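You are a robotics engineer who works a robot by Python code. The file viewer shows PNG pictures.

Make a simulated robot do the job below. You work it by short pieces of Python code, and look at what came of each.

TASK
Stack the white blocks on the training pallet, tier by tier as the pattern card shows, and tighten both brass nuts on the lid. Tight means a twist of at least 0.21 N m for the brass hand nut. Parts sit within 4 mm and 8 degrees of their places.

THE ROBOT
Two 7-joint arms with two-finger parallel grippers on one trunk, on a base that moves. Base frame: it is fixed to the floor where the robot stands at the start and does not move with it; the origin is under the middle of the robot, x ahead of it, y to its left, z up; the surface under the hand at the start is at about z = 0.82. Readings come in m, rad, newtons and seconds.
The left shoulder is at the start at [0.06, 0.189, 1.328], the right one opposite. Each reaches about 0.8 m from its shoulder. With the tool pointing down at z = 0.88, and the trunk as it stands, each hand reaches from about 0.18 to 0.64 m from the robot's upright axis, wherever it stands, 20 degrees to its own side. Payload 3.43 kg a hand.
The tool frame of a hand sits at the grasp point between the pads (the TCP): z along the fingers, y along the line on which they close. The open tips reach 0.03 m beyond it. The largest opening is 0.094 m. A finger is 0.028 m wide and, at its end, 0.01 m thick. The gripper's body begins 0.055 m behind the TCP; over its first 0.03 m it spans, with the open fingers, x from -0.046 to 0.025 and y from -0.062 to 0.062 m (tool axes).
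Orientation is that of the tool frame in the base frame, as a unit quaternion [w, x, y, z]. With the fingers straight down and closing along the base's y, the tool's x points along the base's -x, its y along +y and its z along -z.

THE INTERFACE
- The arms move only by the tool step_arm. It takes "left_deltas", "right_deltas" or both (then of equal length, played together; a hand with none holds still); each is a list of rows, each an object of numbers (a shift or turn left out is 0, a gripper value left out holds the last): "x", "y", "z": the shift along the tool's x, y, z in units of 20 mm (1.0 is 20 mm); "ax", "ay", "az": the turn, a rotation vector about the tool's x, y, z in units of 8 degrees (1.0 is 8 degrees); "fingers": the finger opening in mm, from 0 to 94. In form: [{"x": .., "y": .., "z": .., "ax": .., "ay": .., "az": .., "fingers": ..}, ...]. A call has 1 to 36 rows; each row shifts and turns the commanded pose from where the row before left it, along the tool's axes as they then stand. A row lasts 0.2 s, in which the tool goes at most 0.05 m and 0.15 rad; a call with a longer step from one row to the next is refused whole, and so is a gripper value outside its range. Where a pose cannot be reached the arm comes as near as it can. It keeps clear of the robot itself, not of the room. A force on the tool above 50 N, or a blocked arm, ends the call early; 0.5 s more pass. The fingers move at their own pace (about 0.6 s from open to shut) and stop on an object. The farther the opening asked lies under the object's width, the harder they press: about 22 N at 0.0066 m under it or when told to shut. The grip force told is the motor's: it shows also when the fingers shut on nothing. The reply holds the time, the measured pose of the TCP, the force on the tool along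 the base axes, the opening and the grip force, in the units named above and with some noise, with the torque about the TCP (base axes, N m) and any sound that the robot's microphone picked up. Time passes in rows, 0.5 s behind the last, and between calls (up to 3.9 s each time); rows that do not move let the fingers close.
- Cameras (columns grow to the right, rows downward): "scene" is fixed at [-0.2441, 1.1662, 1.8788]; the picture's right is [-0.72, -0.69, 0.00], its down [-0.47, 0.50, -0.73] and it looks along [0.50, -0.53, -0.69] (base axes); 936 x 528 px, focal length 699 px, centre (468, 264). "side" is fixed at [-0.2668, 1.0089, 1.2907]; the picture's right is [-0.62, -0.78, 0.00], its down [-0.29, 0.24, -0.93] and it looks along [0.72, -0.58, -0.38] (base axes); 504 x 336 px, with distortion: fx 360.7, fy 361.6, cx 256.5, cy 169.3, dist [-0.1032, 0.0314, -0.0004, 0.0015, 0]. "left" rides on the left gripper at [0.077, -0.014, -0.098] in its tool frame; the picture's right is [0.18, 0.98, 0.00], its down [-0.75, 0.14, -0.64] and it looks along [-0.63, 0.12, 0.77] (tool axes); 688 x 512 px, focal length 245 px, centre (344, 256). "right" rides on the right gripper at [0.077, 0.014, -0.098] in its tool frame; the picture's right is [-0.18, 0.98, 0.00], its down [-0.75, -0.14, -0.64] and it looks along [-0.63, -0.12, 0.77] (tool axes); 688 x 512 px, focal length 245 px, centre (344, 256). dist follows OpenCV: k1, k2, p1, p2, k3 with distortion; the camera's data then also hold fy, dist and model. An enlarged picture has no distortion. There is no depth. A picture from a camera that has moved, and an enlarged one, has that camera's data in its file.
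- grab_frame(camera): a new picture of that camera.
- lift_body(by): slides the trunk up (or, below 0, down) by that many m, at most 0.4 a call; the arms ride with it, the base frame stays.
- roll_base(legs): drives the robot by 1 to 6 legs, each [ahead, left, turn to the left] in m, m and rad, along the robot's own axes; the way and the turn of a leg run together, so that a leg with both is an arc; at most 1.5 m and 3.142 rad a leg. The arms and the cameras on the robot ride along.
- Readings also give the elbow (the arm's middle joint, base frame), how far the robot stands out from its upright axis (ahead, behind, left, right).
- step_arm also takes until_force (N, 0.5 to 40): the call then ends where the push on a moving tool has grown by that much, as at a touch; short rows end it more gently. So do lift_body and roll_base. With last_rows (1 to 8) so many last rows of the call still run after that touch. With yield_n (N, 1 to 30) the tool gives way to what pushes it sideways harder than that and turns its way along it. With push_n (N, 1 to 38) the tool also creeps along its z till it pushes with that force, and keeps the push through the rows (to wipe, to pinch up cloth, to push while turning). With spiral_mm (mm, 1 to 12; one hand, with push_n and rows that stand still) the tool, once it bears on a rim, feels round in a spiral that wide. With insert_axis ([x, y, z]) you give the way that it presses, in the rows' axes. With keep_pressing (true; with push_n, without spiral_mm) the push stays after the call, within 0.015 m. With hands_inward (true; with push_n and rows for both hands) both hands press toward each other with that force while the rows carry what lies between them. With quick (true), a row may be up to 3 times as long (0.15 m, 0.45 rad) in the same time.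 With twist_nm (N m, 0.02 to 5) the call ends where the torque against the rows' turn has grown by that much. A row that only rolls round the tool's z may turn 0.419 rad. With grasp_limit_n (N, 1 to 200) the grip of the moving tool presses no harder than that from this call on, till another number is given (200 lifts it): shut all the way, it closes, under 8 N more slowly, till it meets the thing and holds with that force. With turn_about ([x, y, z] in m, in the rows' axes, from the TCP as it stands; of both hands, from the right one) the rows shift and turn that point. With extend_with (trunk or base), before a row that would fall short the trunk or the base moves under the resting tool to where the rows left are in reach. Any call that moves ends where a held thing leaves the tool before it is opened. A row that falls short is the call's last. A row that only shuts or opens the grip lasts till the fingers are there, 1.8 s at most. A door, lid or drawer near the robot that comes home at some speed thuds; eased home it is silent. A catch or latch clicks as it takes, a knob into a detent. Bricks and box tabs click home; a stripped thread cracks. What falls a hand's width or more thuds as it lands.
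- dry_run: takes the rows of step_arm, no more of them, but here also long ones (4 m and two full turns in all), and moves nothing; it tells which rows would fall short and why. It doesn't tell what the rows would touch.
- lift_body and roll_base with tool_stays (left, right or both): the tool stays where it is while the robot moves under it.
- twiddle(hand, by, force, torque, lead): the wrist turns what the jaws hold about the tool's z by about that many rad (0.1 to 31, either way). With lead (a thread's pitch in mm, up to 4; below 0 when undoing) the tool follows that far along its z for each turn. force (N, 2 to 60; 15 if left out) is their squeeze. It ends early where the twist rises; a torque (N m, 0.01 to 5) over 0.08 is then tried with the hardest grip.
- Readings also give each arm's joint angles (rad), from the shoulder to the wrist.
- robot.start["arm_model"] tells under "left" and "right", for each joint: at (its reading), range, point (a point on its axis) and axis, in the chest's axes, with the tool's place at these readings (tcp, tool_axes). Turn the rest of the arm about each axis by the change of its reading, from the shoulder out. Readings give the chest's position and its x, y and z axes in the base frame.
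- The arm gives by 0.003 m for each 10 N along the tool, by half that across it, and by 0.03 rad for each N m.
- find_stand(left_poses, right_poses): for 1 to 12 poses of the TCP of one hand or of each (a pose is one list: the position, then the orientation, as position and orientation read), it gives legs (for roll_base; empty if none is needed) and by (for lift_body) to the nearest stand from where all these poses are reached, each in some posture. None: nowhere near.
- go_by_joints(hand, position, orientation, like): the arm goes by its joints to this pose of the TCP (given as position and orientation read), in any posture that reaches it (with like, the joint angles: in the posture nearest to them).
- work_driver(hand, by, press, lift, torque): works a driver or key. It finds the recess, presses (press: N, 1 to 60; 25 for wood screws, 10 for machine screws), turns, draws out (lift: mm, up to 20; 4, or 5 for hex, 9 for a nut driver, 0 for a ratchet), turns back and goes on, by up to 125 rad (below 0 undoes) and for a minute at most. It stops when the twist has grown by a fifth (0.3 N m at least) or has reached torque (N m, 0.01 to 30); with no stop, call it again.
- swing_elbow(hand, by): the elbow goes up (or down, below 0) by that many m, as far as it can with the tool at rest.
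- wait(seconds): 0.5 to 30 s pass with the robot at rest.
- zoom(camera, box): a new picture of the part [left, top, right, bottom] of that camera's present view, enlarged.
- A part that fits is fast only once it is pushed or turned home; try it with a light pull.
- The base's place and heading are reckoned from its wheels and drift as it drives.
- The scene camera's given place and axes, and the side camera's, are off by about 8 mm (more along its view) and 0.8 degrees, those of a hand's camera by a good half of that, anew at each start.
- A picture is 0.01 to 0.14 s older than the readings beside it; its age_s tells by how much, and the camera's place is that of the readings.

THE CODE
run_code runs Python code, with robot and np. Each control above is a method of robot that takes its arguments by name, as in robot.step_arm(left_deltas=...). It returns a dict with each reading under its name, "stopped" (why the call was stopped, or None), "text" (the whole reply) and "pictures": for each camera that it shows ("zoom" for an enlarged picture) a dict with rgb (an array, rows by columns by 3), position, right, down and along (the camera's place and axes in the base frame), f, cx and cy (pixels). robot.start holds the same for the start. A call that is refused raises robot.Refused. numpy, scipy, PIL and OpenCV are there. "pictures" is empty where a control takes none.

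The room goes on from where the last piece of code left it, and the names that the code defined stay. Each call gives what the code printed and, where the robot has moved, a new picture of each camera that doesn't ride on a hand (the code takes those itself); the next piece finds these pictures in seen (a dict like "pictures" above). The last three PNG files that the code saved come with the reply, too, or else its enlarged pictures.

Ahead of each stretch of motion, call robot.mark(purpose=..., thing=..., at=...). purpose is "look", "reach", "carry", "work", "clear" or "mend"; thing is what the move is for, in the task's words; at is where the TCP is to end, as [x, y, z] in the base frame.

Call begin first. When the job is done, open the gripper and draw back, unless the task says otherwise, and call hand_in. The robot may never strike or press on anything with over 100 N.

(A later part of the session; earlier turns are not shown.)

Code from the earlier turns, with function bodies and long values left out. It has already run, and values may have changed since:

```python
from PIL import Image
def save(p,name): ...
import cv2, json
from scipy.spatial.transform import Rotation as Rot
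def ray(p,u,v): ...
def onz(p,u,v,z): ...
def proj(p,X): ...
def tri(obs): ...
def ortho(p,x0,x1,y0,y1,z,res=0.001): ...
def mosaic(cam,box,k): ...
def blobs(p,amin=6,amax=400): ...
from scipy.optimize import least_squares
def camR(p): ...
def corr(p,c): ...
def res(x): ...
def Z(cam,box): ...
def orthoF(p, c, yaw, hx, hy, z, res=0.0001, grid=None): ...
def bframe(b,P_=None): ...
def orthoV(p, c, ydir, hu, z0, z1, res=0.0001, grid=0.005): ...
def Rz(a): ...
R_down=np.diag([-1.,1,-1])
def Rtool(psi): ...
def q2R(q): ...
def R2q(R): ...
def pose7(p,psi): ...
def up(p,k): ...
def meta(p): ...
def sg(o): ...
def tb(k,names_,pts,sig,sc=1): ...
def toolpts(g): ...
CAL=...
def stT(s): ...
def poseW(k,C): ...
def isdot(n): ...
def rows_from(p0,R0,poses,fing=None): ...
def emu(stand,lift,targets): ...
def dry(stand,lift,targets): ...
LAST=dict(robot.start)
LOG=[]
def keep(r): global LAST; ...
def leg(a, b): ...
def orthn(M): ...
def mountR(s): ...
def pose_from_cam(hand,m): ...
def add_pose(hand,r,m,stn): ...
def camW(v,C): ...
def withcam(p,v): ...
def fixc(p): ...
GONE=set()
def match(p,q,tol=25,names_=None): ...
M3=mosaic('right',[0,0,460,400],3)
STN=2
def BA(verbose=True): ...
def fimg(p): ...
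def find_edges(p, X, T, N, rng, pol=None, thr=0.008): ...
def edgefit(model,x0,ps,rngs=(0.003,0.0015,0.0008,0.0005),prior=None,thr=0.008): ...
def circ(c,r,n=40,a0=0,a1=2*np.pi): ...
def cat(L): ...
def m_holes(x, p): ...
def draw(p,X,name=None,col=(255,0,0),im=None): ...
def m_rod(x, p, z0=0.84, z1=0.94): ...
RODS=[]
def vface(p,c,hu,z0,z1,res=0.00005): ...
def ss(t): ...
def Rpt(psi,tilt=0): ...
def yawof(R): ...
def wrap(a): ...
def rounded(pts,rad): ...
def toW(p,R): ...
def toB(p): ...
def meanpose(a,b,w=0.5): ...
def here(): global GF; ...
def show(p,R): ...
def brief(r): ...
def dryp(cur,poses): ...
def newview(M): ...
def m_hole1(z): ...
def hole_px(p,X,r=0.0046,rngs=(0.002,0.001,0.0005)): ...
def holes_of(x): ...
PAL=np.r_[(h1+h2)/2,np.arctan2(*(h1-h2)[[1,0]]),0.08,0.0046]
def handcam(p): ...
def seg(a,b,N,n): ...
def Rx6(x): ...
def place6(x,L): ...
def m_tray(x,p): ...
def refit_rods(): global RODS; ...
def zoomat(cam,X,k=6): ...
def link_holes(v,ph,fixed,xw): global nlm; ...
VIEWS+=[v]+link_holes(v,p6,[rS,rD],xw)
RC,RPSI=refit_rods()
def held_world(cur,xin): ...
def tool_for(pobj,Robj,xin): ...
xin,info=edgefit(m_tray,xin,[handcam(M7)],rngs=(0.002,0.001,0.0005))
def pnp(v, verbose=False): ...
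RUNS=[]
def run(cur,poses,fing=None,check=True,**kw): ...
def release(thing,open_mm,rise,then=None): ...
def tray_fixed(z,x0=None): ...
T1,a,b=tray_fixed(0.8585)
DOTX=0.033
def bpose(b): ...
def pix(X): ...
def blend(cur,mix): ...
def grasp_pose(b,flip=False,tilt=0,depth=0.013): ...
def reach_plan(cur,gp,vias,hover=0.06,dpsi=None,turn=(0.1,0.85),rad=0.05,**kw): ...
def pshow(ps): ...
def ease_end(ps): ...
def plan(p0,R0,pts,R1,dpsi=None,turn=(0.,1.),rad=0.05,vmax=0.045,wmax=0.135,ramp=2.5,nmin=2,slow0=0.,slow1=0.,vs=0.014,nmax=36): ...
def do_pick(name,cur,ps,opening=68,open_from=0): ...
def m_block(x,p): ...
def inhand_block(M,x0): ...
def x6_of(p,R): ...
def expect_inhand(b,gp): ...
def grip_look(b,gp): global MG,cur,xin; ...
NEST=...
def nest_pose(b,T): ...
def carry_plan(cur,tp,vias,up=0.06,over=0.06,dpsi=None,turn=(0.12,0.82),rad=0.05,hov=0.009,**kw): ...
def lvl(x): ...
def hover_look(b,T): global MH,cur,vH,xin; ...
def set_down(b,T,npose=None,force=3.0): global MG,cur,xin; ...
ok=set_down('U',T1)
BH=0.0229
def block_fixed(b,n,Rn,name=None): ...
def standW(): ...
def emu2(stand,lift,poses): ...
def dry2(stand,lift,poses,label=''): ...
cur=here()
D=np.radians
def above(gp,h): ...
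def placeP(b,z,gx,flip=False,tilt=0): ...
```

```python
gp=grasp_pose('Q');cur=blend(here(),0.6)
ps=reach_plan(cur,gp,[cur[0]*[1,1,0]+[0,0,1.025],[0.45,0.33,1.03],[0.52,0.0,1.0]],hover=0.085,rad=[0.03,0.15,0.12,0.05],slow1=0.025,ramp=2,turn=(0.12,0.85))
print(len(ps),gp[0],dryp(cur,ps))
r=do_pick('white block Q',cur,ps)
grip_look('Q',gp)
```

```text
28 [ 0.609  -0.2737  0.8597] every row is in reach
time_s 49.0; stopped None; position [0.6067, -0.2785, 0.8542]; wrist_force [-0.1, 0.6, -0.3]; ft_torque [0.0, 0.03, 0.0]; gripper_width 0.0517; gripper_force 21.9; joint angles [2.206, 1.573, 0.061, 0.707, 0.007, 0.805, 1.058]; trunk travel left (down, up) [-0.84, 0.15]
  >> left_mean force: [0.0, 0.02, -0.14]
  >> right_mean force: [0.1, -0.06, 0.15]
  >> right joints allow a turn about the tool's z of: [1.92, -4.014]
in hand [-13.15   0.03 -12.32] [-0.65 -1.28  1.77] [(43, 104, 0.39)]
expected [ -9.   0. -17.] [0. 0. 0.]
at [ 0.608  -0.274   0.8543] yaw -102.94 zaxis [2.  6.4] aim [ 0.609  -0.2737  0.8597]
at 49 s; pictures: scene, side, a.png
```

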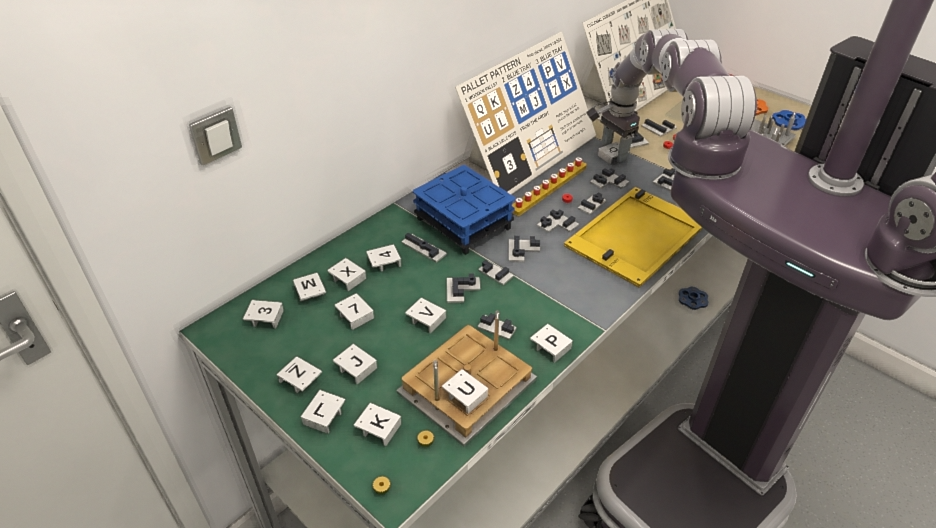

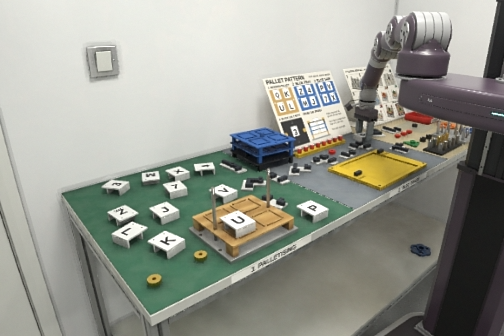

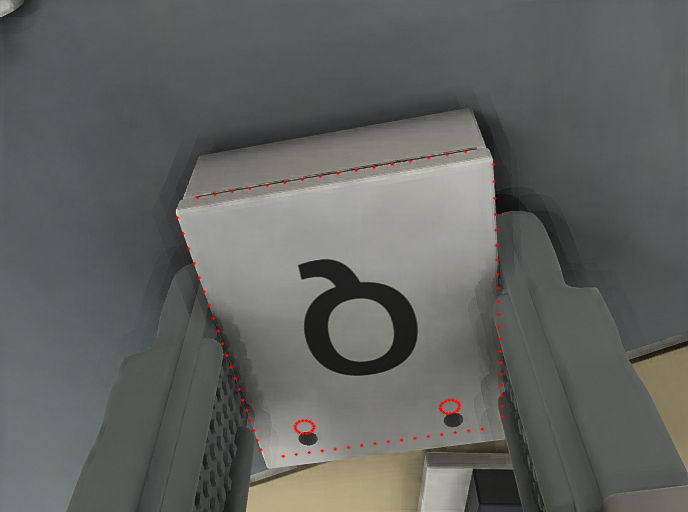

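```python
def chain(e0):
    Rc=Rot.from_rotvec(e0).as_matrix()@RUNS[0]['cur'][1];out=[]
    for q in RUNS:
        (p0_,R0_),(p1_,R1_)=q['cur'],q['end'];d=Rc@R0_.T@(p1_-p0_);Rc=Rc@R0_.T@R1_
        a=LOG[q['n']];b=LOG[q['n']-1];Rs,ts=stT(CAL['st'][q['stn']])
        da=Rs@(np.array(a['right_position'])-np.array(b['right_position']))
        out.append((Rc,da-d,a['stopped'],Rs@q2R(a['right_orientation'])))
    return out
def res(e0):
    r=[]
    for Rc,e,stp,Ra in chain(e0):
        if not stp: r+=list(e/0.0013)
        r+=list(Rot.from_matrix(Ra@Rc.T).as_rotvec()/0.004)
    return np.array(r)
sol=least_squares(res,np.zeros(3),x_scale=0.001);print(sol.x*1000)
for Rc,e,stp,Ra in chain(sol.x): print('cmd z',(Rc[:2,2]*1000).round(1),'act z',(Ra[:2,2]*1000).round(1),'yaw err',round(1000*wrap(yawof(Ra)-yawof(Rc)),1),'move err',(e*1000).round(1),bool(stp))
def dot_init(h,x0):
    b=h['blobs'] if 'blobs' in h else blobs(dict(h,k=41),amax=2500)
    X=np.array([[DOTX,0.01555,0],[DOTX,-0.01555,0]])@Rx6(x0).T+x0[:3];uv=proj(h,X)
    best=None
    for i in range(len(b)):
        for j in range(len(b)):
            if i==j: continue
            d0,d1=b[i,:2]-uv[0],b[j,:2]-uv[1];c=np.linalg.norm(d0-d1)*3+np.linalg.norm(d0+d1)/2
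            if best is None or c<best[0]: best=(c,i,j)
    if best is None or best[0]>70: print('dots not found');return x0
    U=b[[best[1],best[2]],:2]
    f=lambda x: np.r_[(proj(h,np.array([[DOTX,0.01555,0],[DOTX,-0.01555,0]])@Rx6(x).T+x[:3])-U).ravel()/0.3,(x-x0)/[.005,.005,.001,.02,.005,.005]]
    return least_squares(f,x0,x_scale=0.001).x
def inhand_block(M,x0):
    h=handcam(M);x0=dot_init(h,x0)
    x,info=edgefit(m_block,x0,[h],rngs=(0.001,0.0006,0.0004),prior=[.01,.01,.003,.03,.02,.02]);print('in hand',(x[:3]*1000).round(2),np.degrees(x[3:]).round(2),info)
    return x
def grip_look(b,gp):
    global xin,cur,MG
    cur=here();print('at',show(*cur),'aim',gp[0])
    xe=expect_inhand(b,cur);xe[1]=0;GONE.add(b)
    MG=mosaic('right',[230,130,459,300],3)
    xin=inhand_block(MG,xe);print('expected',(xe[:3]*1000).round(2),np.degrees(xe[3:]).round(2))
    draw(handcam(MG),m_block(xin,None)[0],'a.png')
grip_look('Q',gp)
```

```text
[ 1.0065 -1.9479  0.4595]
cmd z [0.2 1. ] act z [-4. -0.] yaw err 1.8 move err [0.4 1.3 5.8] True
cmd z [0.2 1. ] act z [-2. -0.] yaw err 1.8 move err [-2.7 -1.4  1.9] False
cmd z [1.9 0.6] act z [4.  0.6] yaw err -3.3 move err [ 1.6 -0.1 -0.5] False
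cmd z [-3.1 -0.7] act z [-3.9 -4.1] yaw err 2.5 move err [-0.2  1.2 -0.2] False
cmd z [-3.2 -0.7] act z [-1.9 -6. ] yaw err 0.1 move err [ 0.  -0.1  2.9] True
cmd z [-3.2 -0.7] act z [-1.9 -4. ] yaw err 0.1 move err [-0.4 -1.   0.6] False
cmd z [-1.7  4.2] act z [2.2 6.9] yaw err -0.1 move err [-0.8 -0.5 -1.2] False
at [ 0.608  -0.274   0.8543] yaw -102.94 zaxis [2.  6.4] aim [ 0.609  -0.2737  0.8597]
dots not found
in hand [ -9.83   0.   -11.59] [-0.18  0.31  0.14] [(31, 104, 0.55)]
expected [ -9.43   0.   -11.67] [-0.08 -0.03 -0.38]
at 49 s; pictures: a.png
```

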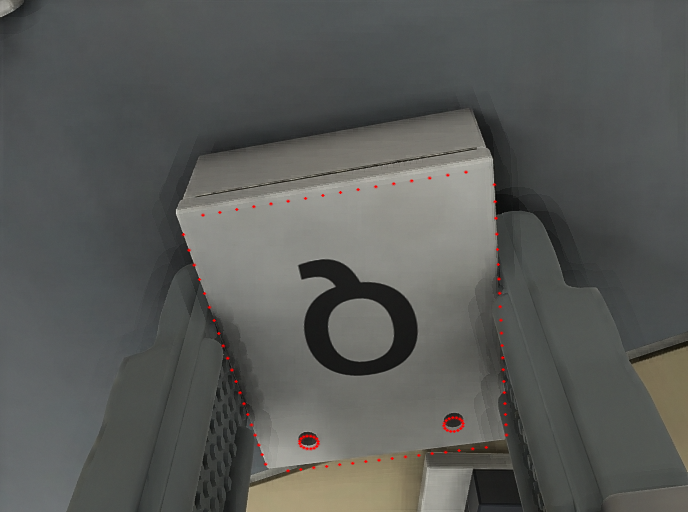

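```python
CMDR=chain(sol.x)[-1][0]
def blobs(p,amin=6,amax=400):
    g=cv2.cvtColor(np.ascontiguousarray(p['rgb']).astype(np.uint8),cv2.COLOR_RGB2GRAY).astype(np.float32)
    k=int(p.get('k',31))
    bg=cv2.morphologyEx(cv2.GaussianBlur(g,(0,0),0.8),cv2.MORPH_CLOSE,cv2.getStructuringElement(cv2.MORPH_ELLIPSE,(k,k)))
    d=(bg-g)/np.maximum(bg,1)
    m=((d>0.3)&(bg>105)).astype(np.uint8)
    n,lab,st_,cen=cv2.connectedComponentsWithStats(m)
    out=[]
    for i in range(1,n):
        x,y,w,h,a=st_[i]
        if a<amin or a>amax or a<0.5*w*h or max(w,h)>3*min(w,h): continue
        x0,y0=max(x-2,0),max(y-2,0)
        sub=np.clip(d[y0:y+h+2,x0:x+w+2]-0.12,0,0.3)
        yy,xx=np.mgrid[y0:y0+sub.shape[0],x0:x0+sub.shape[1]]
        out.append(((sub*xx).sum()/sub.sum()+0.5,(sub*yy).sum()/sub.sum()+0.5,a))
    return np.array(out).reshape(-1,3)
def cmd(cur): return cur[0],CMDR
def run(cur,poses,fing=None,check=True,**kw):
    global CMDR
    rows=rows_from(*cur,poses,fing)
    if check:
        t=robot.dry_run(right_deltas=rows)['text']
        if 'every row' not in t: raise RuntimeError(t)
    r=keep(robot.step_arm(right_deltas=rows,**kw));RUNS.append(dict(cur=cur,end=poses[-1],kw=kw,n=len(LOG)-1,stn=STN,cmd0=CMDR))
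    CMDR=orthn(CMDR@cur[1].T@poses[-1][1]);brief(r);return r
def release(thing,open_mm,rise):
    cur=cmd(here());tgt=cur[0]+[0,0,rise]
    robot.mark(purpose='clear',thing=thing,at=toB(tgt))
    ps=plan(cur[0],cur[1],[tgt],cur[1],vmax=0.035,ramp=2.5)
    return run(cur,[cur]+ps,fing=[open_mm]+[None]*len(ps))
grip_look('Q',gp)
S2=np.array([0.026,0.335,D(91.6)]);s0=standW()
tp=tool_for(*nest_pose('Q',T1),np.r_[xin[:4],0,0])
pre=emu2(S2,0,[(tp[0]*[1,1,0]+[0,0,1.015],tp[1])])[0];print(show(*pre))
c=cmd(cur)
ps=plan(c[0],c[1],[c[0]+[-0.005,0.005,0.10],[0.5,0.05,1.01],pre[0]],pre[1],rad=[0.06,0.15],turn=(0.1,0.95),slow0=0.008,ramp=2.5);pshow(ps);print(dryp(c,ps))
```

```text
at [ 0.608  -0.274   0.8543] yaw -102.94 zaxis [2.  6.4] aim [ 0.609  -0.2737  0.8597]
in hand [-11.49   0.04 -11.6 ] [-0.02  0.15 -0.49] [(78, 104, 0.52)]
expected [ -9.43   0.   -11.67] [-0.08 -0.03 -0.38]
[0.4197 0.2671 1.015 ] yaw -5.68 zaxis [0. 0.]
    [ 0.608 -0.274  0.857] -103.0
    [ 0.608 -0.274  0.864] -103.0
    [ 0.607 -0.273  0.88 ] -103.0
    [ 0.605 -0.27   0.907] -103.0
    [ 0.597 -0.25   0.942] -102.1
    [ 0.585 -0.212  0.962] -97.5
    [ 0.573 -0.175  0.971] -89.9
    [ 0.562 -0.142  0.976] -82.1
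    [ 0.551 -0.109  0.982] -74.4
    [ 0.541 -0.076  0.988] -66.7
    [ 0.53  -0.043  0.993] -58.9
    [ 0.519 -0.01   0.998] -51.2
    [0.507 0.023 1.002] -43.4
    [0.496 0.056 1.005] -35.7
    [0.485 0.09  1.008] -28.0
    [0.473 0.123 1.01 ] -20.2
    [0.46  0.159 1.012] -12.5
    [0.444 0.201 1.013] -7.1
    [0.431 0.238 1.014] -5.7
    [0.422 0.26  1.015] -5.7
    [0.42  0.267 1.015] -5.7
every row is in reach
at 49 s; pictures: scene, side, a.png
```

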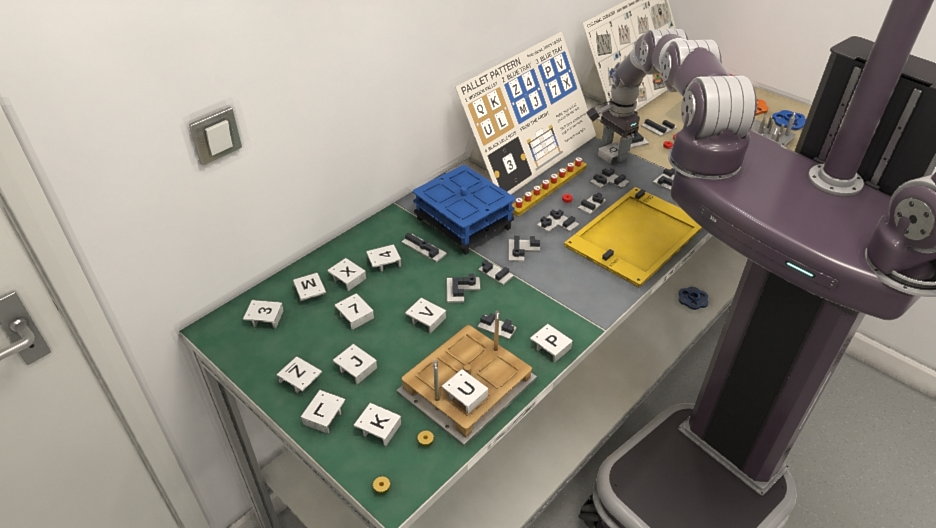

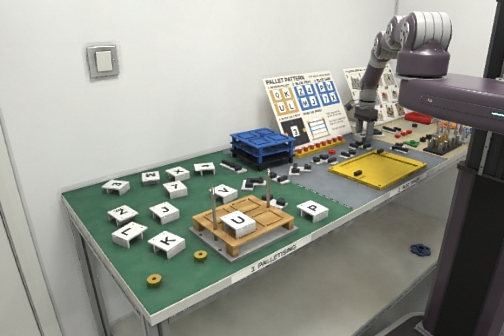

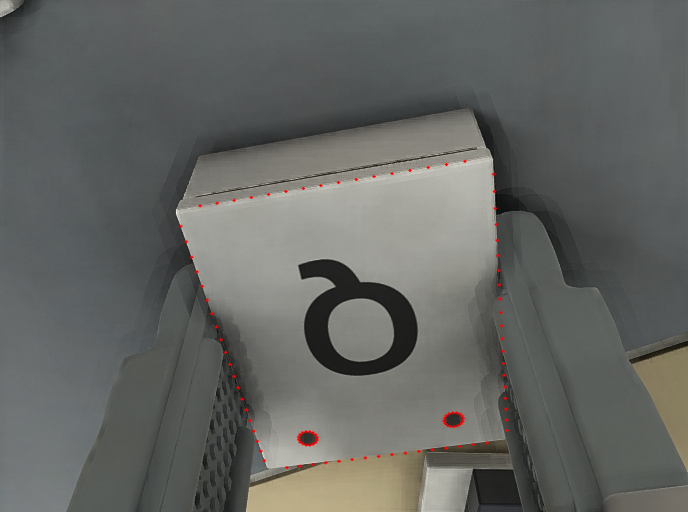

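```python
p3=withcam(M3,VIEWS[12])
e1,e2=onz(p3,748,2,0.25),onz(p3,989,610,0.25);print('shelf',e1,e2)
shelf=lambda y: e1[0]+(e2[0]-e1[0])*(y-e1[1])/(e2[1]-e1[1])
for u,v_ in ((800,5),(822,80),(840,125)):
    X=onz(p3,u,v_,0.2);print(X,'gap',shelf(X[1])-X[0],'rel',Rz(-s0[2])@(X-[s0[0],s0[1],0]))
gap=shelf(0.5)-S2[0]-0.21;print('gap at new stand',gap);assert gap>0.015
def roll_to(S):
    global STN,CMDR
    s0=standW();h0=LAST['robot x, y, heading'][2];c0=here()
    r=keep(robot.roll_base(legs=[leg(s0,S)]));brief(r);print(r['robot x, y, heading'])
    CAL['st'][STN+1]=CAL['st'][STN].copy();STN+=1
    c1=here();CMDR=Rz(wrap(yawof(c1[1])-yawof(c0[1])))@CMDR;return c1
robot.mark(purpose='carry',thing='white block Q',at=toB(tp[0]))
r=run(c,ps)
cur=roll_to(S2);print(show(*cur))
MH=mosaic('right',[0,0,688,330],3);vH=newview(MH);VIEWS.append(vH);y0=CAL['st'][STN][2];BA();CMDR=Rz(CAL['st'][STN][2]-y0)@CMDR
cur=poseW(vH['pose'],CAL);print(show(*cur),standW(),np.degrees(standW()[2]))
Image.fromarray(cv2.resize(MH['rgb'],None,fx=0.6,fy=0.6,interpolation=cv2.INTER_AREA)).save('a.png')
```

```text
shelf [0.2645 0.0576 0.25  ] [0.2433 0.7547 0.25  ]
[0.2253 0.0655 0.2   ] gap 0.03896746039433327 rel [ 0.042  -0.2036  0.2   ]
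[0.2292 0.1235 0.2   ] gap 0.03337634107515211 rel [ 0.1001 -0.2014  0.2   ]
[0.2265 0.1625 0.2   ] gap 0.03487368241166364 rel [ 0.1386 -0.1947  0.2   ]
gap at new stand 0.01508635450996032
time_s 54.2; stopped None; position [0.4225, 0.2648, 1.0149]; wrist_force [0.0, 0.7, -0.7]; ft_torque [0.02, 0.04, -0.03]; gripper_width 0.0517; gripper_force 21.7; joint angles [0.752, 0.428, 0.473, 2.117, 0.033, 0.124, 0.785]; trunk travel left (down, up) [-0.84, 0.15]
  >> right joints allow a turn about the tool's z of: [2.094, -3.84]
time_s 56.9; stopped None; position [0.3992, 0.6055, 1.0144]; wrist_force [0.2, 0.1, 0.7]; ft_torque [0.02, -0.01, -0.04]; gripper_width 0.0517; gripper_force 22.1; joint angles [0.752, 0.428, 0.473, 2.117, 0.03, 0.124, 0.791]; trunk travel left (down, up) [-0.84, 0.15]
[0.0266, 0.3293, 1.595]
[0.3968 0.6098 1.0146] yaw 1.56 zaxis [-2.7  0.3]
{'7l': array([-0.1,  2. ]), '7r': array([-0.1,  2. ]), 'Kl': array([-0.3,  4.9]), 'Kr': array([0.1, 4.5]), 'Ll': array([-0.4,  3.5]), 'Lr': array([-0.3,  3.8]), 'Pl': array([2.4, 4.1]), 'Pr': array([2.2, 3.8]), 'Zl': array([-0.4,  3. ]), 'Zr': array([-0.5,  3.2])}
cost 53.1 627
scene [-4.65 -6.91 13.21] [ 1.265 -0.419 -0.682] sd [0.99 0.66 1.13] [0.025 0.041 0.034]
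side [-0.67  0.77  6.41] [-0.065 -0.183  0.216] sd [0.85 0.54 0.86] [0.024 0.047 0.022]
right [-4.48 -4.93 -7.16] [-0.228  0.221 -0.227] sd [0.08 0.24 0.32] [0.028 0.034 0.036]
g [ 24.21  39.38  21.62 -63.96   7.5   63.21 -48.41  13.44] zt 0.8429 0.0004 st {2: array([-0.3,  1.2,  3.5]), 3: array([-0.7,  0.7,  5.1])}
dp 5 [ 0.21  1.2   0.54 -0.07  0.15  0.35] vs reading [ 0.01  0.77  0.26  0.73 -0.06  0.84]
dp 6 [-0.96 -0.77 -0.59  0.54 -0.3  -0.74] vs reading [ 0.38  0.59  1.63 -0.08 -0.53 -1.08]
dp 7 [-0.61 -0.48 -0.48  0.64  1.42  0.76] vs reading [ 1.39 -0.06 -0.98  0.31 -0.59 -0.41]
dp 8 [-0.1  -0.36 -0.19  0.74  0.24 -1.19] vs reading [-0.17 -0.15 -0.49 -0.81 -0.18  0.88]
dp 9 [-0.26 -0.13  0.49 -0.06 -0.09  0.25] vs reading [ 0.26  0.13 -0.49  0.09  0.14 -0.39]
dp 10 [-0.04 -1.33 -0.39 -0.29 -0.54  0.25] vs reading [ 0.04  1.33  0.04  0.31  0.88 -0.39]
rms [0.2, 0.2, 0.2, 0.2, 0.1, 0.1, 0.3, 0.1, 0.0, 0.2, 0.2, 0.2, 0.1, 0.1]
[0.3955 0.6095 1.0144] yaw 1.64 zaxis [-2.9  0.3] [0.0243 0.3301 1.6001] 91.67644630292335
at 57 s; pictures: scene, side, a.png
```

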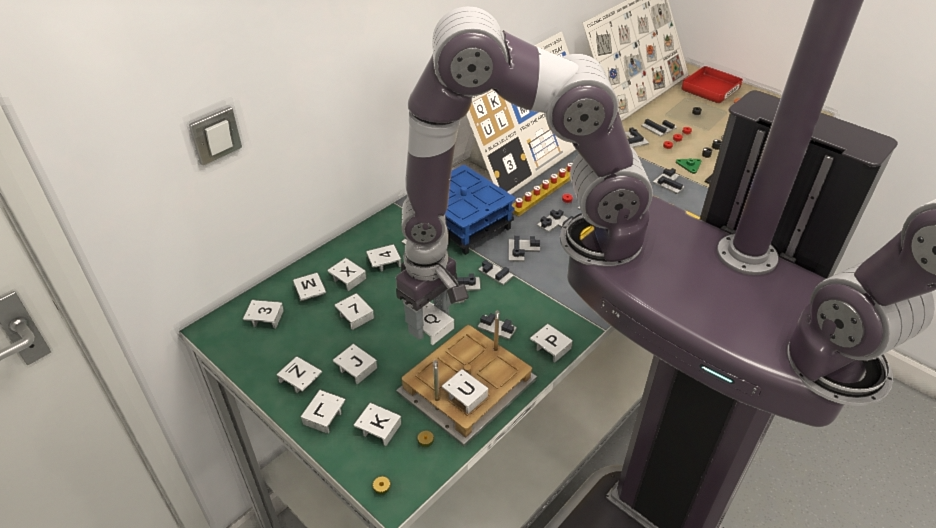

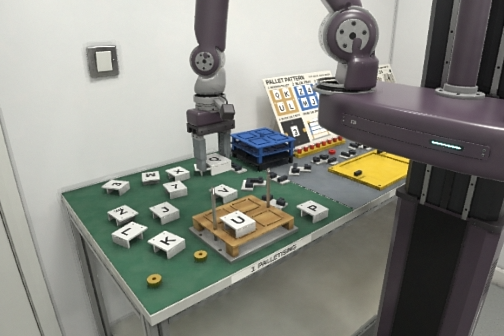

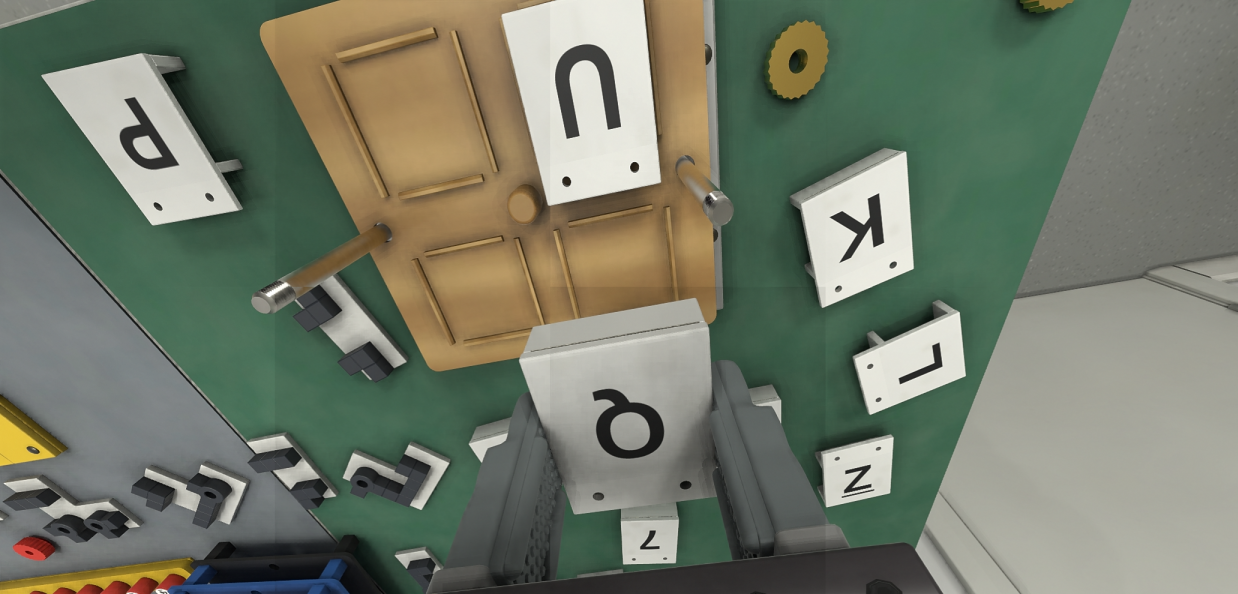

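```python
T1,a,b=tray_fixed(0,T1)
x_,info=edgefit(m_tray,T1,[withcam(MH,vH)],rngs=(0.001,0.0005));print('hand',x_[:3],np.degrees(x_[3:]),info)
RC,RPSI=refit_rods();print(RC,np.degrees(RPSI))
xin=inhand_block(MH,xin)
def flat(x): return np.r_[x[:4],0,0]
tp=tool_for(*nest_pose('Q',T1),flat(xin));c=cmd(cur)
ps=plan(c[0],c[1],[tp[0]+[0,0,0.07],tp[0]+[0,0,0.009]],tp[1],rad=0.03,slow1=0.012,turn=(0,0.5),ramp=2)
r=run(c,ps);hover_look('Q',T1)
ok=set_down('Q',T1)
if ok:
    r=release('white block Q',62,0.07)
    block_fixed('Q',*nest_pose('Q',T1),'b.png')
```

```text
tray [0.3445 0.5662 0.8589] [ 1.8141 -0.0073  0.0197] [(134, 160, 0.22), (142, 160, 0.14)]
hand [0.3445 0.5662 0.8586] [ 1.8474 -0.0997 -0.0681] [(88, 160, 0.3)]
[0.3448 0.5658] 1.6026689450094525
in hand [-11.48   0.02 -11.74] [ 0.06  0.24 -0.56] [(82, 104, 0.56)]
time_s 58.7; stopped None; position [0.3979, 0.6042, 0.9025]; wrist_force [1.0, 0.4, 0.6]; ft_torque [0.0, 0.02, 0.01]; gripper_width 0.0517; gripper_force 21.6; joint angles [0.752, 0.511, 1.026, 1.585, 0.126, 0.023, 0.693]; trunk travel left (down, up) [-0.84, 0.15]
  >> right joints allow a turn about the tool's z of: [5.061, -6.283]
{'Kl': array([ 3. , -2.2]), 'Kr': array([ 2.2, -2.1]), 'Ll': array([ 1.9, -1.1]), 'Lr': array([ 2. , -1.4]), 'Zr': array([ 1.6, -0.8])}
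pnp n 5 dp [ 0.86 -0.75  0.1  -1.03 -0.81  0.63] max res 0.5
in hand [-11.47   0.03 -11.81] [ 0.03  0.13 -0.37] [(87, 104, 0.52)]
tray seen - known [-0.11 -0.01 -0.21] 0.03 [(72, 160, 0.39)]
block - nest (mm) [-0.24 -0.69  8.52] yaw [-0.15  0.19 -0.22] tool [0.3945 0.6071 0.9021] yaw 1.63 zaxis [-2.6  1. ]
time_s 61.0; stopped stopped in row 9 (right hand): the force on the tool changed by as much as was asked; the commanded pose now lies on the row's line, as far along as the tool got; position [0.3975, 0.6044, 0.8933]; wrist_force [1.1, -0.2, 2.3]; ft_torque [-0.1, 0.02, 0.04]; gripper_width 0.0517; gripper_force 21.8; joint angles [0.75, 0.524, 1.059, 1.534, 0.145, 0.026, 0.675]; trunk travel left (down, up) [-0.84, 0.15]
  >> right joints allow a turn about the tool's z of: [5.061, -6.283]
  >> stopped in row 9 (right hand): the force on the tool changed by as much as was asked; the commanded pose now lies on the row's line, as far along as the tool got
{'Kl': array([-3.7,  0.5]), 'Kr': array([-3.5,  0.5]), 'Ll': array([-2.9,  0.3]), 'Lr': array([-3. ,  0.3]), 'Zr': array([-2.6,  0.2])}
in hand [-11.35   0.02 -11.88] [ 0.04  0.2  -0.52] [(88, 104, 0.42)]
SET block - nest (mm) [-0.51  0.28  0.27] yaw [-0.13  0.14 -0.29]
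time_s 62.9; stopped None; position [0.398, 0.6049, 0.9637]; wrist_force [-0.9, -0.5, 0.5]; ft_torque [-0.01, 0.01, 0.01]; gripper_width 0.0622; gripper_force 0.0; joint angles [0.75, 0.344, 0.911, 1.777, 0.028, 0.113, 0.792]; trunk travel left (down, up) [-0.84, 0.15]
  >> right joints allow a turn about the tool's z of: [5.061, -3.665]
Q fixed cams: off nest (mm) [-0.45  0.23  0.32] deg [-0.1  -0.15 -0.17] [(91, 104, 0.38), (91, 104, 0.27)]
at 63 s; pictures: scene, side, a.png, b.png
```

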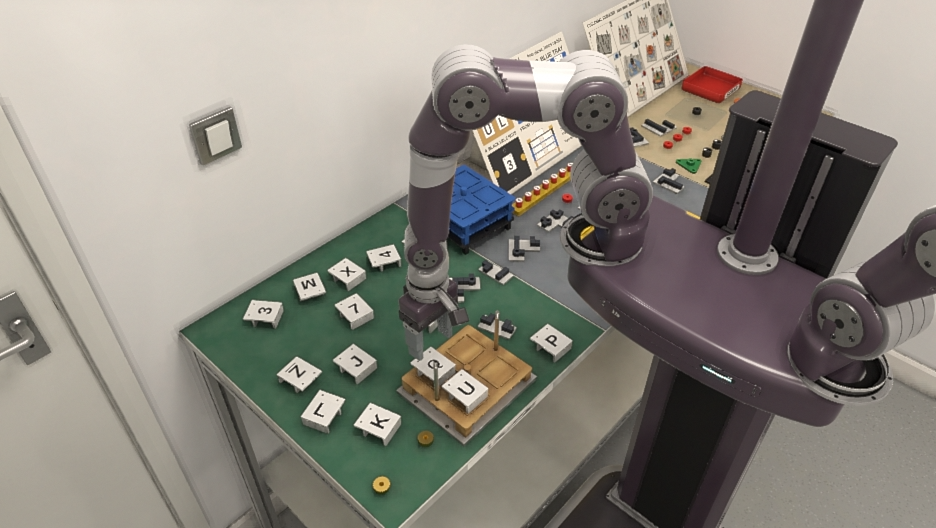

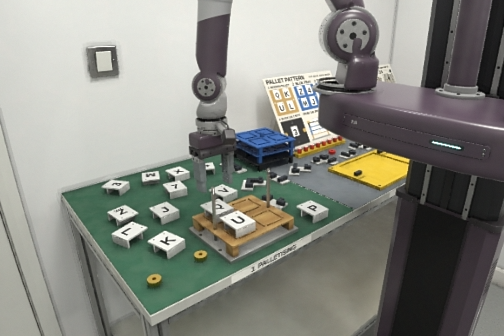

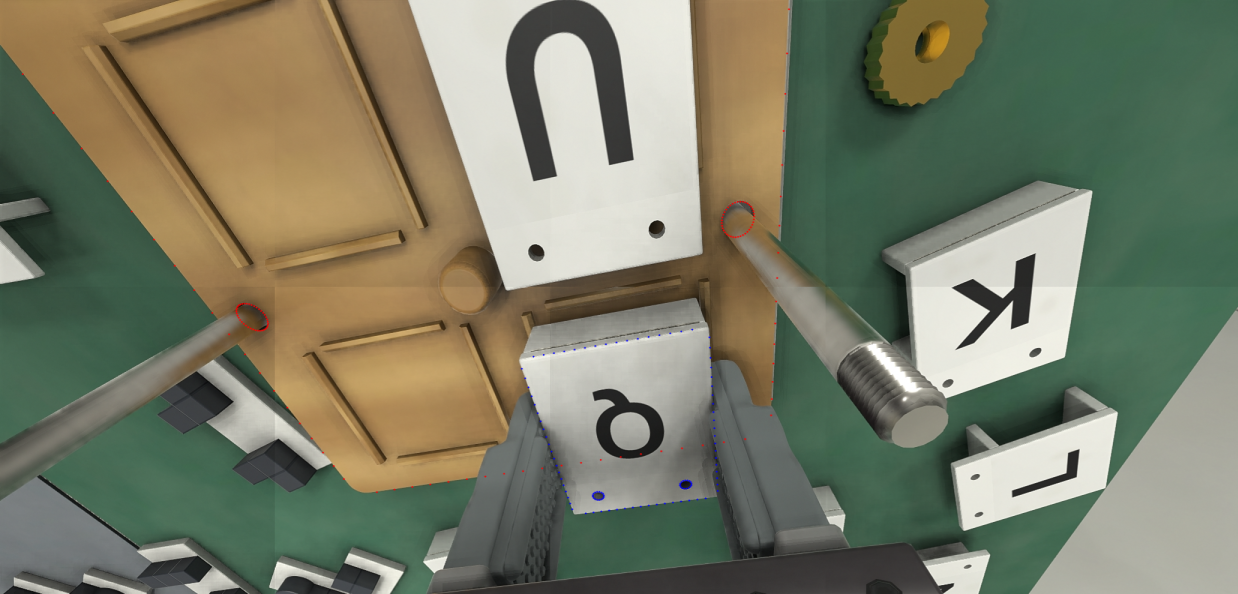

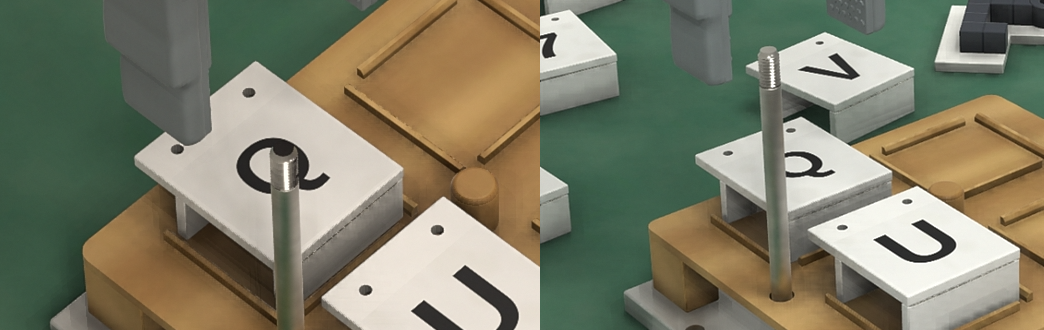

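```python
PLACED={'U':nest_pose('U',T1),'Q':nest_pose('Q',T1)};TRAYTOP=0.8589;SRCTOP=0.908
def obstacles(skip=''):
    O={}
    O['rods']=np.array([[x_[0]+dx,x_[1]+dy,z] for x_ in RODS for z in np.arange(0.9613,TRAYTOP,-0.005) for dx,dy in ((.004,0),(-.004,0),(0,.004),(0,-.004))])
    g=lambda x0,x1,y0,y1,s: np.array([[a,b,0] for a in np.linspace(x0,x1,int((x1-x0)/s)+2) for b in np.linspace(y0,y1,int((y1-y0)/s)+2)])
    O['tray']=np.vstack([g(-.082,.082,-.092,.092,0.008)@Rz(RPSI).T+[RC[0],RC[1],TRAYTOP]])
    if SRCTOP: O['src']=np.vstack([g(-.095,.095,-.086,.086,0.008)@Rz(PAL[3]).T+[PAL[0],PAL[1],SRCTOP+.003],[[PAL[0],PAL[1],SRCTOP+0.018]]])
    bl=g(-.023,.041,-.0264,.0264,0.006)
    for b in 'QKULZ4MJPV7X3':
        if b==skip: continue
        if b in PLACED:
            if PLACED[b][0][2]>TRAYTOP: O[b]=bl@PLACED[b][1].T+PLACED[b][0]
        elif b not in GONE:
            c,yaw=bpose(b);O[b]=bl@Rz(yaw).T+c
    return O
def clearance(ps,opening=0.068,held=None,skip=''):
    # boxes in frame H
    w=opening/2
    B={'f1':([-.014,w,-.03],[.014,w+.011,0]),'f2':([-.014,-w-.011,-.03],[.014,-w,0]),'f1u':([-.015,w,-.006],[.015,w+.017,.055]),'f2u':([-.015,-w-.017,-.006],[.015,-w,.055]),
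       'body':([-.025,-.064,.055],[.025,.064,.11]),'bump':([0,-.022,.055],[.046,.022,.11]),'cam':([-.108,-.008,.082],[-.062,.038,.13])}
    O=obstacles(skip);best={}
    dense=[meanpose(a,b,t) for a,b in zip(ps[:-1],ps[1:]) for t in (0,.25,.5,.75)]+[ps[-1]]
    for i,(p,R) in enumerate(dense):
        RH=R@R_down
        for on,X in O.items():
            Y=(X-p)@RH
            L=[(k_,Y,lo,hi) for k_,(lo,hi) in B.items()]
            if held is not None: L.append(('held',(Y-held[0][:3])@Rx6(held[0]),held[1],held[2]))
            for k_,Y_,lo,hi in L:
                d=np.linalg.norm(np.maximum(np.maximum(np.array(lo)-Y_,Y_-np.array(hi)),0),axis=1).min()
                if d<best.get(on,(9,))[0]: best[on]=(d,k_,i/4)
    out=sorted(best.items(),key=lambda t:t[1][0])[:4];print('clearance',[(a,round(b[0]*1000,1),b[1],b[2]) for a,b in out],'rows',len(ps));return out[0][1][0]
BBOX=([-.023,-.0264,-BH],[.041,.0264,0])
def fetch(b,vias,flip=False,tilt=0,hover=0.08,opening=68,dpsi=None,turn=(0.1,0.8),rad=0.05,go=True):
    global gp
    gp=grasp_pose(b,flip,tilt);c=cmd(here())
    ps=reach_plan(c,gp,vias,hover=hover,rad=rad,slow1=0.025,ramp=2,dpsi=dpsi,turn=turn,nmax=34)
    d=clearance(ps,opening/1000,skip=b);t=dryp(c,ps);print(t)
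    if not go: pshow(ps);return
    assert d>0.006 and 'every row' in t
    do_pick('white block '+b,c,ps,opening);grip_look(b,gp)
    assert 0.050<LAST['right_gripper_width']<0.054
def carry(b,T,vias,up=0.10,over=0.07,dpsi=None,turn=(0.12,0.8),rad=0.05,go=True,npose=None,tilt=None):
    x_=flat(xin)
    if tilt is not None: x_=np.r_[xin[:4],xin[4:]]
    tp=tool_for(*(npose or nest_pose(b,T)),x_);c=cmd(cur)
    ps=carry_plan(c,tp,vias,up=up,over=over,dpsi=dpsi,turn=turn,rad=rad)
    d=clearance(ps[2:],0.052,held=(xin,)+BBOX,skip=b);t=dryp(c,ps);print(t)
    if not go: pshow(ps);return
    assert d>0.005 and 'every row' in t
    robot.mark(purpose='carry',thing='white block '+b,at=toB(tp[0]))
    run(c,ps)
def finish(b,T,rise=0.07):
    hover_look(b,T)
    assert set_down(b,T)
    release('white block '+b,62,rise);PLACED[b]=nest_pose(b,T)
    block_fixed(b,*PLACED[b],'b.png')
fetch('K',[],hover=0.105,rad=0.06)
carry('K',T1,[[0.41,0.64,0.965]],up=0.095,over=0.06,rad=[0.06,0.05,0.04],go=False)
```

```text
clearance [('rods', np.float64(31.6), 'f1u', 0.0), ('tray', np.float64(31.7), 'f2u', 7.75), ('Q', np.float64(50.0), 'f2', 2.5), ('L', np.float64(58.8), 'f1u', 9.0)] rows 10
every row is in reach
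time_s 66.0; stopped None; position [0.3972, 0.7406, 0.8598]; wrist_force [-0.9, 0.7, -1.1]; ft_torque [-0.05, -0.05, -0.01]; gripper_width 0.0519; gripper_force 22.0; joint angles [0.515, 0.927, 0.724, 1.213, 0.002, 0.281, 0.778]; trunk travel left (down, up) [-0.84, 0.15]
  >> left_mean force: [-0.04, 0.03, -0.02]
  >> right_mean force: [-0.12, -0.12, 0.1]
  >> right joints allow a turn about the tool's z of: [2.269, -3.665]
at [0.3928 0.7438 0.8598] yaw 17.53 zaxis [-2.  -4.4] aim [0.3927 0.744  0.8599]
in hand [ -8.53  -0.05 -17.32] [ 0.3   0.2  -0.47] [(80, 104, 0.55)]
expected [ -9.     0.   -16.92] [ 0.21  0.21 -0.18]
clearance [('tray', np.float64(8.8), 'held', 10.0), ('Q', np.float64(16.5), 'f1', 9.0), ('rods', np.float64(19.2), 'held', 9.75), ('U', np.float64(31.2), 'held', 7.75)] rows 11
every row is in reach
    [0.393 0.744 0.863] 17.7
    [0.393 0.744 0.871] 17.7
    [0.393 0.744 0.889] 17.7
    [0.393 0.741 0.919] 17.4
    [0.397 0.717 0.953] 14.1
    [0.404 0.674 0.961] 10.1
    [0.406 0.629 0.963] 6.0
    [0.402 0.584 0.962] 2.3
    [0.397 0.545 0.955] 1.5
    [0.395 0.53  0.935] 1.5
    [0.394 0.528 0.919] 1.5
    [0.394 0.528 0.911] 1.5
    [0.394 0.528 0.908] 1.5
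at 66 s; pictures: scene, side, a.png
```

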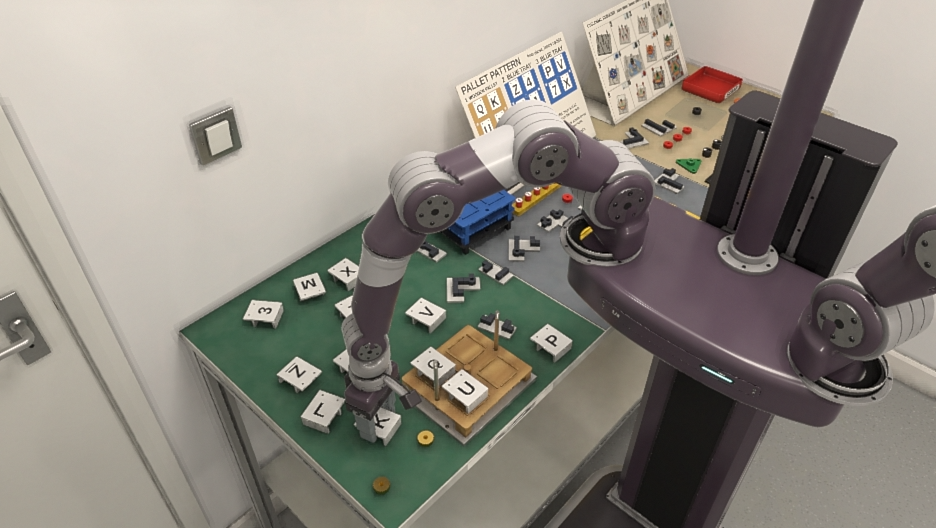

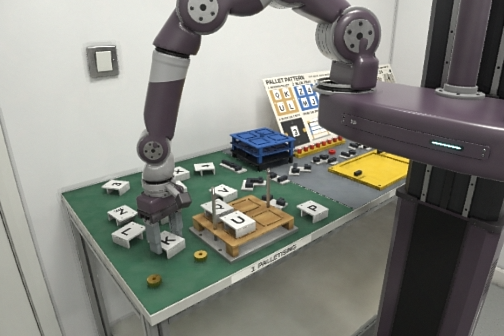

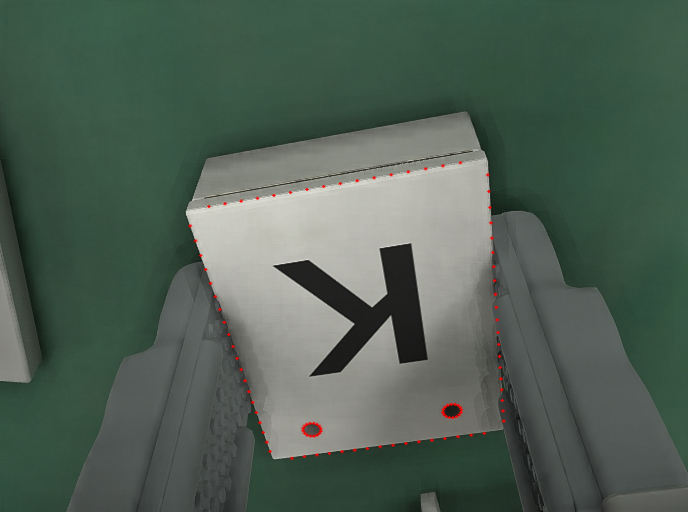

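```python
carry('K',T1,[[0.412,0.64,0.97]],up=0.10,over=0.07,rad=[0.06,0.05,0.04])
finish('K',T1)
```

```text
clearance [('tray', np.float64(8.8), 'held', 10.0), ('Q', np.float64(16.5), 'f1', 9.0), ('rods', np.float64(19.2), 'held', 9.75), ('U', np.float64(31.6), 'held', 10.0)] rows 11
every row is in reach
time_s 69.2; stopped None; position [0.3974, 0.5255, 0.9086]; wrist_force [-0.7, 0.0, -0.5]; ft_torque [-0.01, 0.02, 0.0]; gripper_width 0.0519; gripper_force 22.4; joint angles [0.986, 0.175, 1.442, 1.506, 0.082, 0.024, 0.513]; trunk travel left (down, up) [-0.84, 0.15]
  >> right joints allow a turn about the tool's z of: [5.236, -6.283]
{'Jl': array([0.3, 0.1]), 'Ll': array([ 1.1, -0. ]), 'Lr': array([ 1.1, -0.1]), 'Pl': array([-4.4, -3.7]), 'Pr': array([-5.2, -3.5]), 'Zl': array([0.5, 0.1]), 'Zr': array([0.6, 0.2])}
pnp n 7 dp [ 0.81 -0.17 -0.12  0.58  0.71  0.78] max res 0.4
in hand [ -8.65   0.01 -17.16] [ 0.2   0.05 -0.38] [(85, 104, 0.54)]
tray seen - known [-0.06  0.08 -0.08] -0.03 [(53, 160, 0.54)]
block - nest (mm) [-0.    0.9   8.99] yaw [-0.46  0.02 -0.22] tool [0.3945 0.5286 0.9079] yaw 1.16 zaxis [-2.8 -0.7]
time_s 71.3; stopped stopped in row 8 (right hand): the force on the tool changed by as much as was asked; the commanded pose now lies on the row's line, as far along as the tool got; position [0.3956, 0.5226, 0.8994]; wrist_force [0.7, -0.1, 1.7]; ft_torque [-0.03, -0.04, -0.03]; gripper_width 0.0519; gripper_force 21.9; joint angles [0.986, 0.201, 1.464, 1.468, 0.086, 0.014, 0.499]; trunk travel left (down, up) [-0.84, 0.15]
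  >> right joints allow a turn about the tool's z of: [5.236, -6.283]
  >> stopped in row 8 (right hand): the force on the tool changed by as much as was asked; the commanded pose now lies on the row's line, as far along as the tool got
{'Jl': array([-3.3, -2. ]), 'Ll': array([-3.2, -2. ]), 'Lr': array([-3.2, -2.3]), 'Pl': array([-9. , -6.3]), 'Pr': array([-9.2, -6.1]), 'Zl': array([-3.2, -1.9]), 'Zr': array([-3.2, -1.8])}
in hand [ -8.62   0.02 -17.25] [ 0.16 -0.02 -0.27] [(86, 104, 0.45)]
SET block - nest (mm) [-0.62 -0.43  0.09] yaw [ 0.04 -0.04 -0.1 ]
time_s 72.8; stopped None; position [0.3974, 0.5228, 0.9683]; wrist_force [0.5, 0.0, 0.7]; ft_torque [0.02, 0.01, -0.01]; gripper_width 0.062; gripper_force 0.0; joint angles [0.988, 0.016, 1.257, 1.777, 0.009, 0.096, 0.574]; trunk travel left (down, up) [-0.84, 0.15]
  >> right joints allow a turn about the tool's z of: [5.236, -6.283]
K fixed cams: off nest (mm) [-0.85 -0.21  0.39] deg [ 0.01 -0.22 -0.13] [(94, 104, 0.37), (99, 104, 0.33)]
at 73 s; pictures: scene, side, a.png, b.png
```

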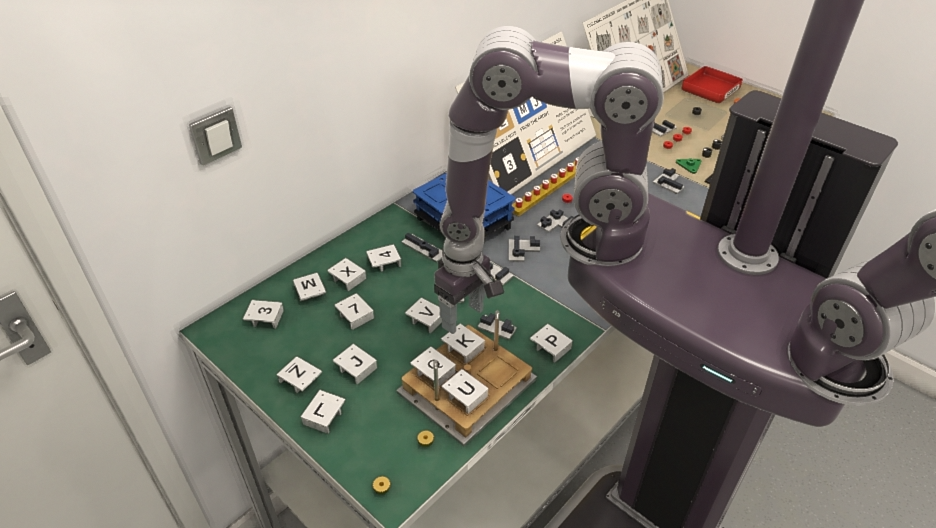

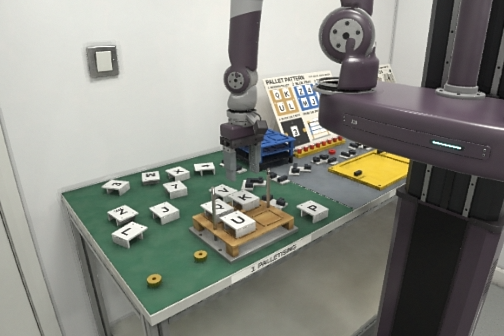

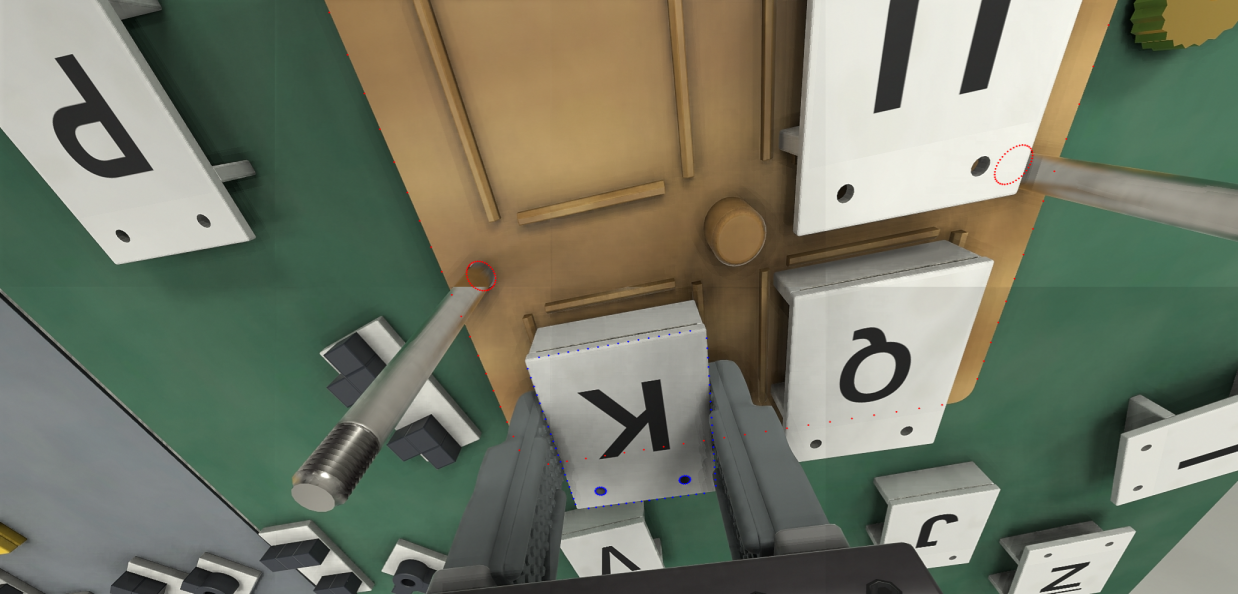

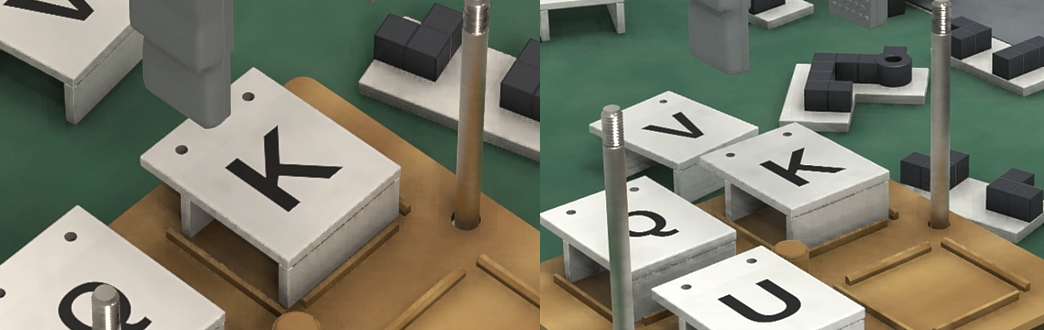

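```python
fetch('L',[],hover=0.10,rad=0.06,turn=(0.05,0.78))
carry('L',T1,[[0.40,0.62,0.975]],up=0.10,over=0.085,rad=[0.06,0.06,0.035],turn=(0.1,0.68),go=False)
```

```text
clearance [('Z', np.float64(26.3), 'f1u', 16.0), ('rods', np.float64(31.5), 'f2u', 0.0), ('Q', np.float64(52.3), 'f2', 6.0), ('K', np.float64(54.9), 'f2', 2.5)] rows 17
every row is in reach
time_s 77.5; stopped None; position [0.4827, 0.8089, 0.8595]; wrist_force [0.2, 0.0, 0.9]; ft_torque [-0.02, 0.04, -0.05]; gripper_width 0.052; gripper_force 21.9; joint angles [0.602, 1.211, 0.579, 0.679, 0.002, 0.67, 2.189]; trunk travel left (down, up) [-0.84, 0.15]
  >> left_mean force: [-0.05, 0.2, 0.0]
  >> right_mean force: [0.14, 0.02, 0.03]
  >> right joints allow a turn about the tool's z of: [0.698, -5.061]
at [0.4779 0.8122 0.8593] yaw -68.36 zaxis [-0.6  0.6] aim [0.4762 0.8114 0.8599]
in hand [ 11.1   -0.08 -16.85] [-0.34  0.55 -0.32] [(82, 104, 0.46)]
expected [  9.16   0.   -16.48] [ 0.28  0.02 -0.04]
clearance [('tray', np.float64(8.7), 'held', 17.0), ('rods', np.float64(10.0), 'held', 16.75), ('K', np.float64(15.9), 'held', 15.0), ('U', np.float64(16.5), 'f1', 16.0)] rows 18
every row is in reach
    [0.478 0.812 0.862] -68.1
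    [0.478 0.812 0.87 ] -68.1
    [0.478 0.812 0.888] -68.1
    [0.477 0.81  0.917] -67.8
    [0.469 0.789 0.948] -61.7
    [0.46  0.768 0.958] -54.0
    [0.451 0.746 0.964] -46.2
    [0.442 0.723 0.967] -38.5
    [0.432 0.7   0.968] -30.8
    [0.423 0.677 0.97 ] -23.0
    [0.413 0.655 0.972] -15.3
    [0.401 0.633 0.974] -7.6
    [0.382 0.607 0.976] 0.1
    [0.35  0.575 0.979] 2.2
    [0.317 0.545 0.982] 2.2
    [0.296 0.525 0.96 ] 2.2
    [0.295 0.525 0.934] 2.2
    [0.295 0.525 0.918] 2.2
    [0.295 0.525 0.91 ] 2.2
    [0.295 0.525 0.908] 2.2
at 78 s; pictures: scene, side, a.png
```

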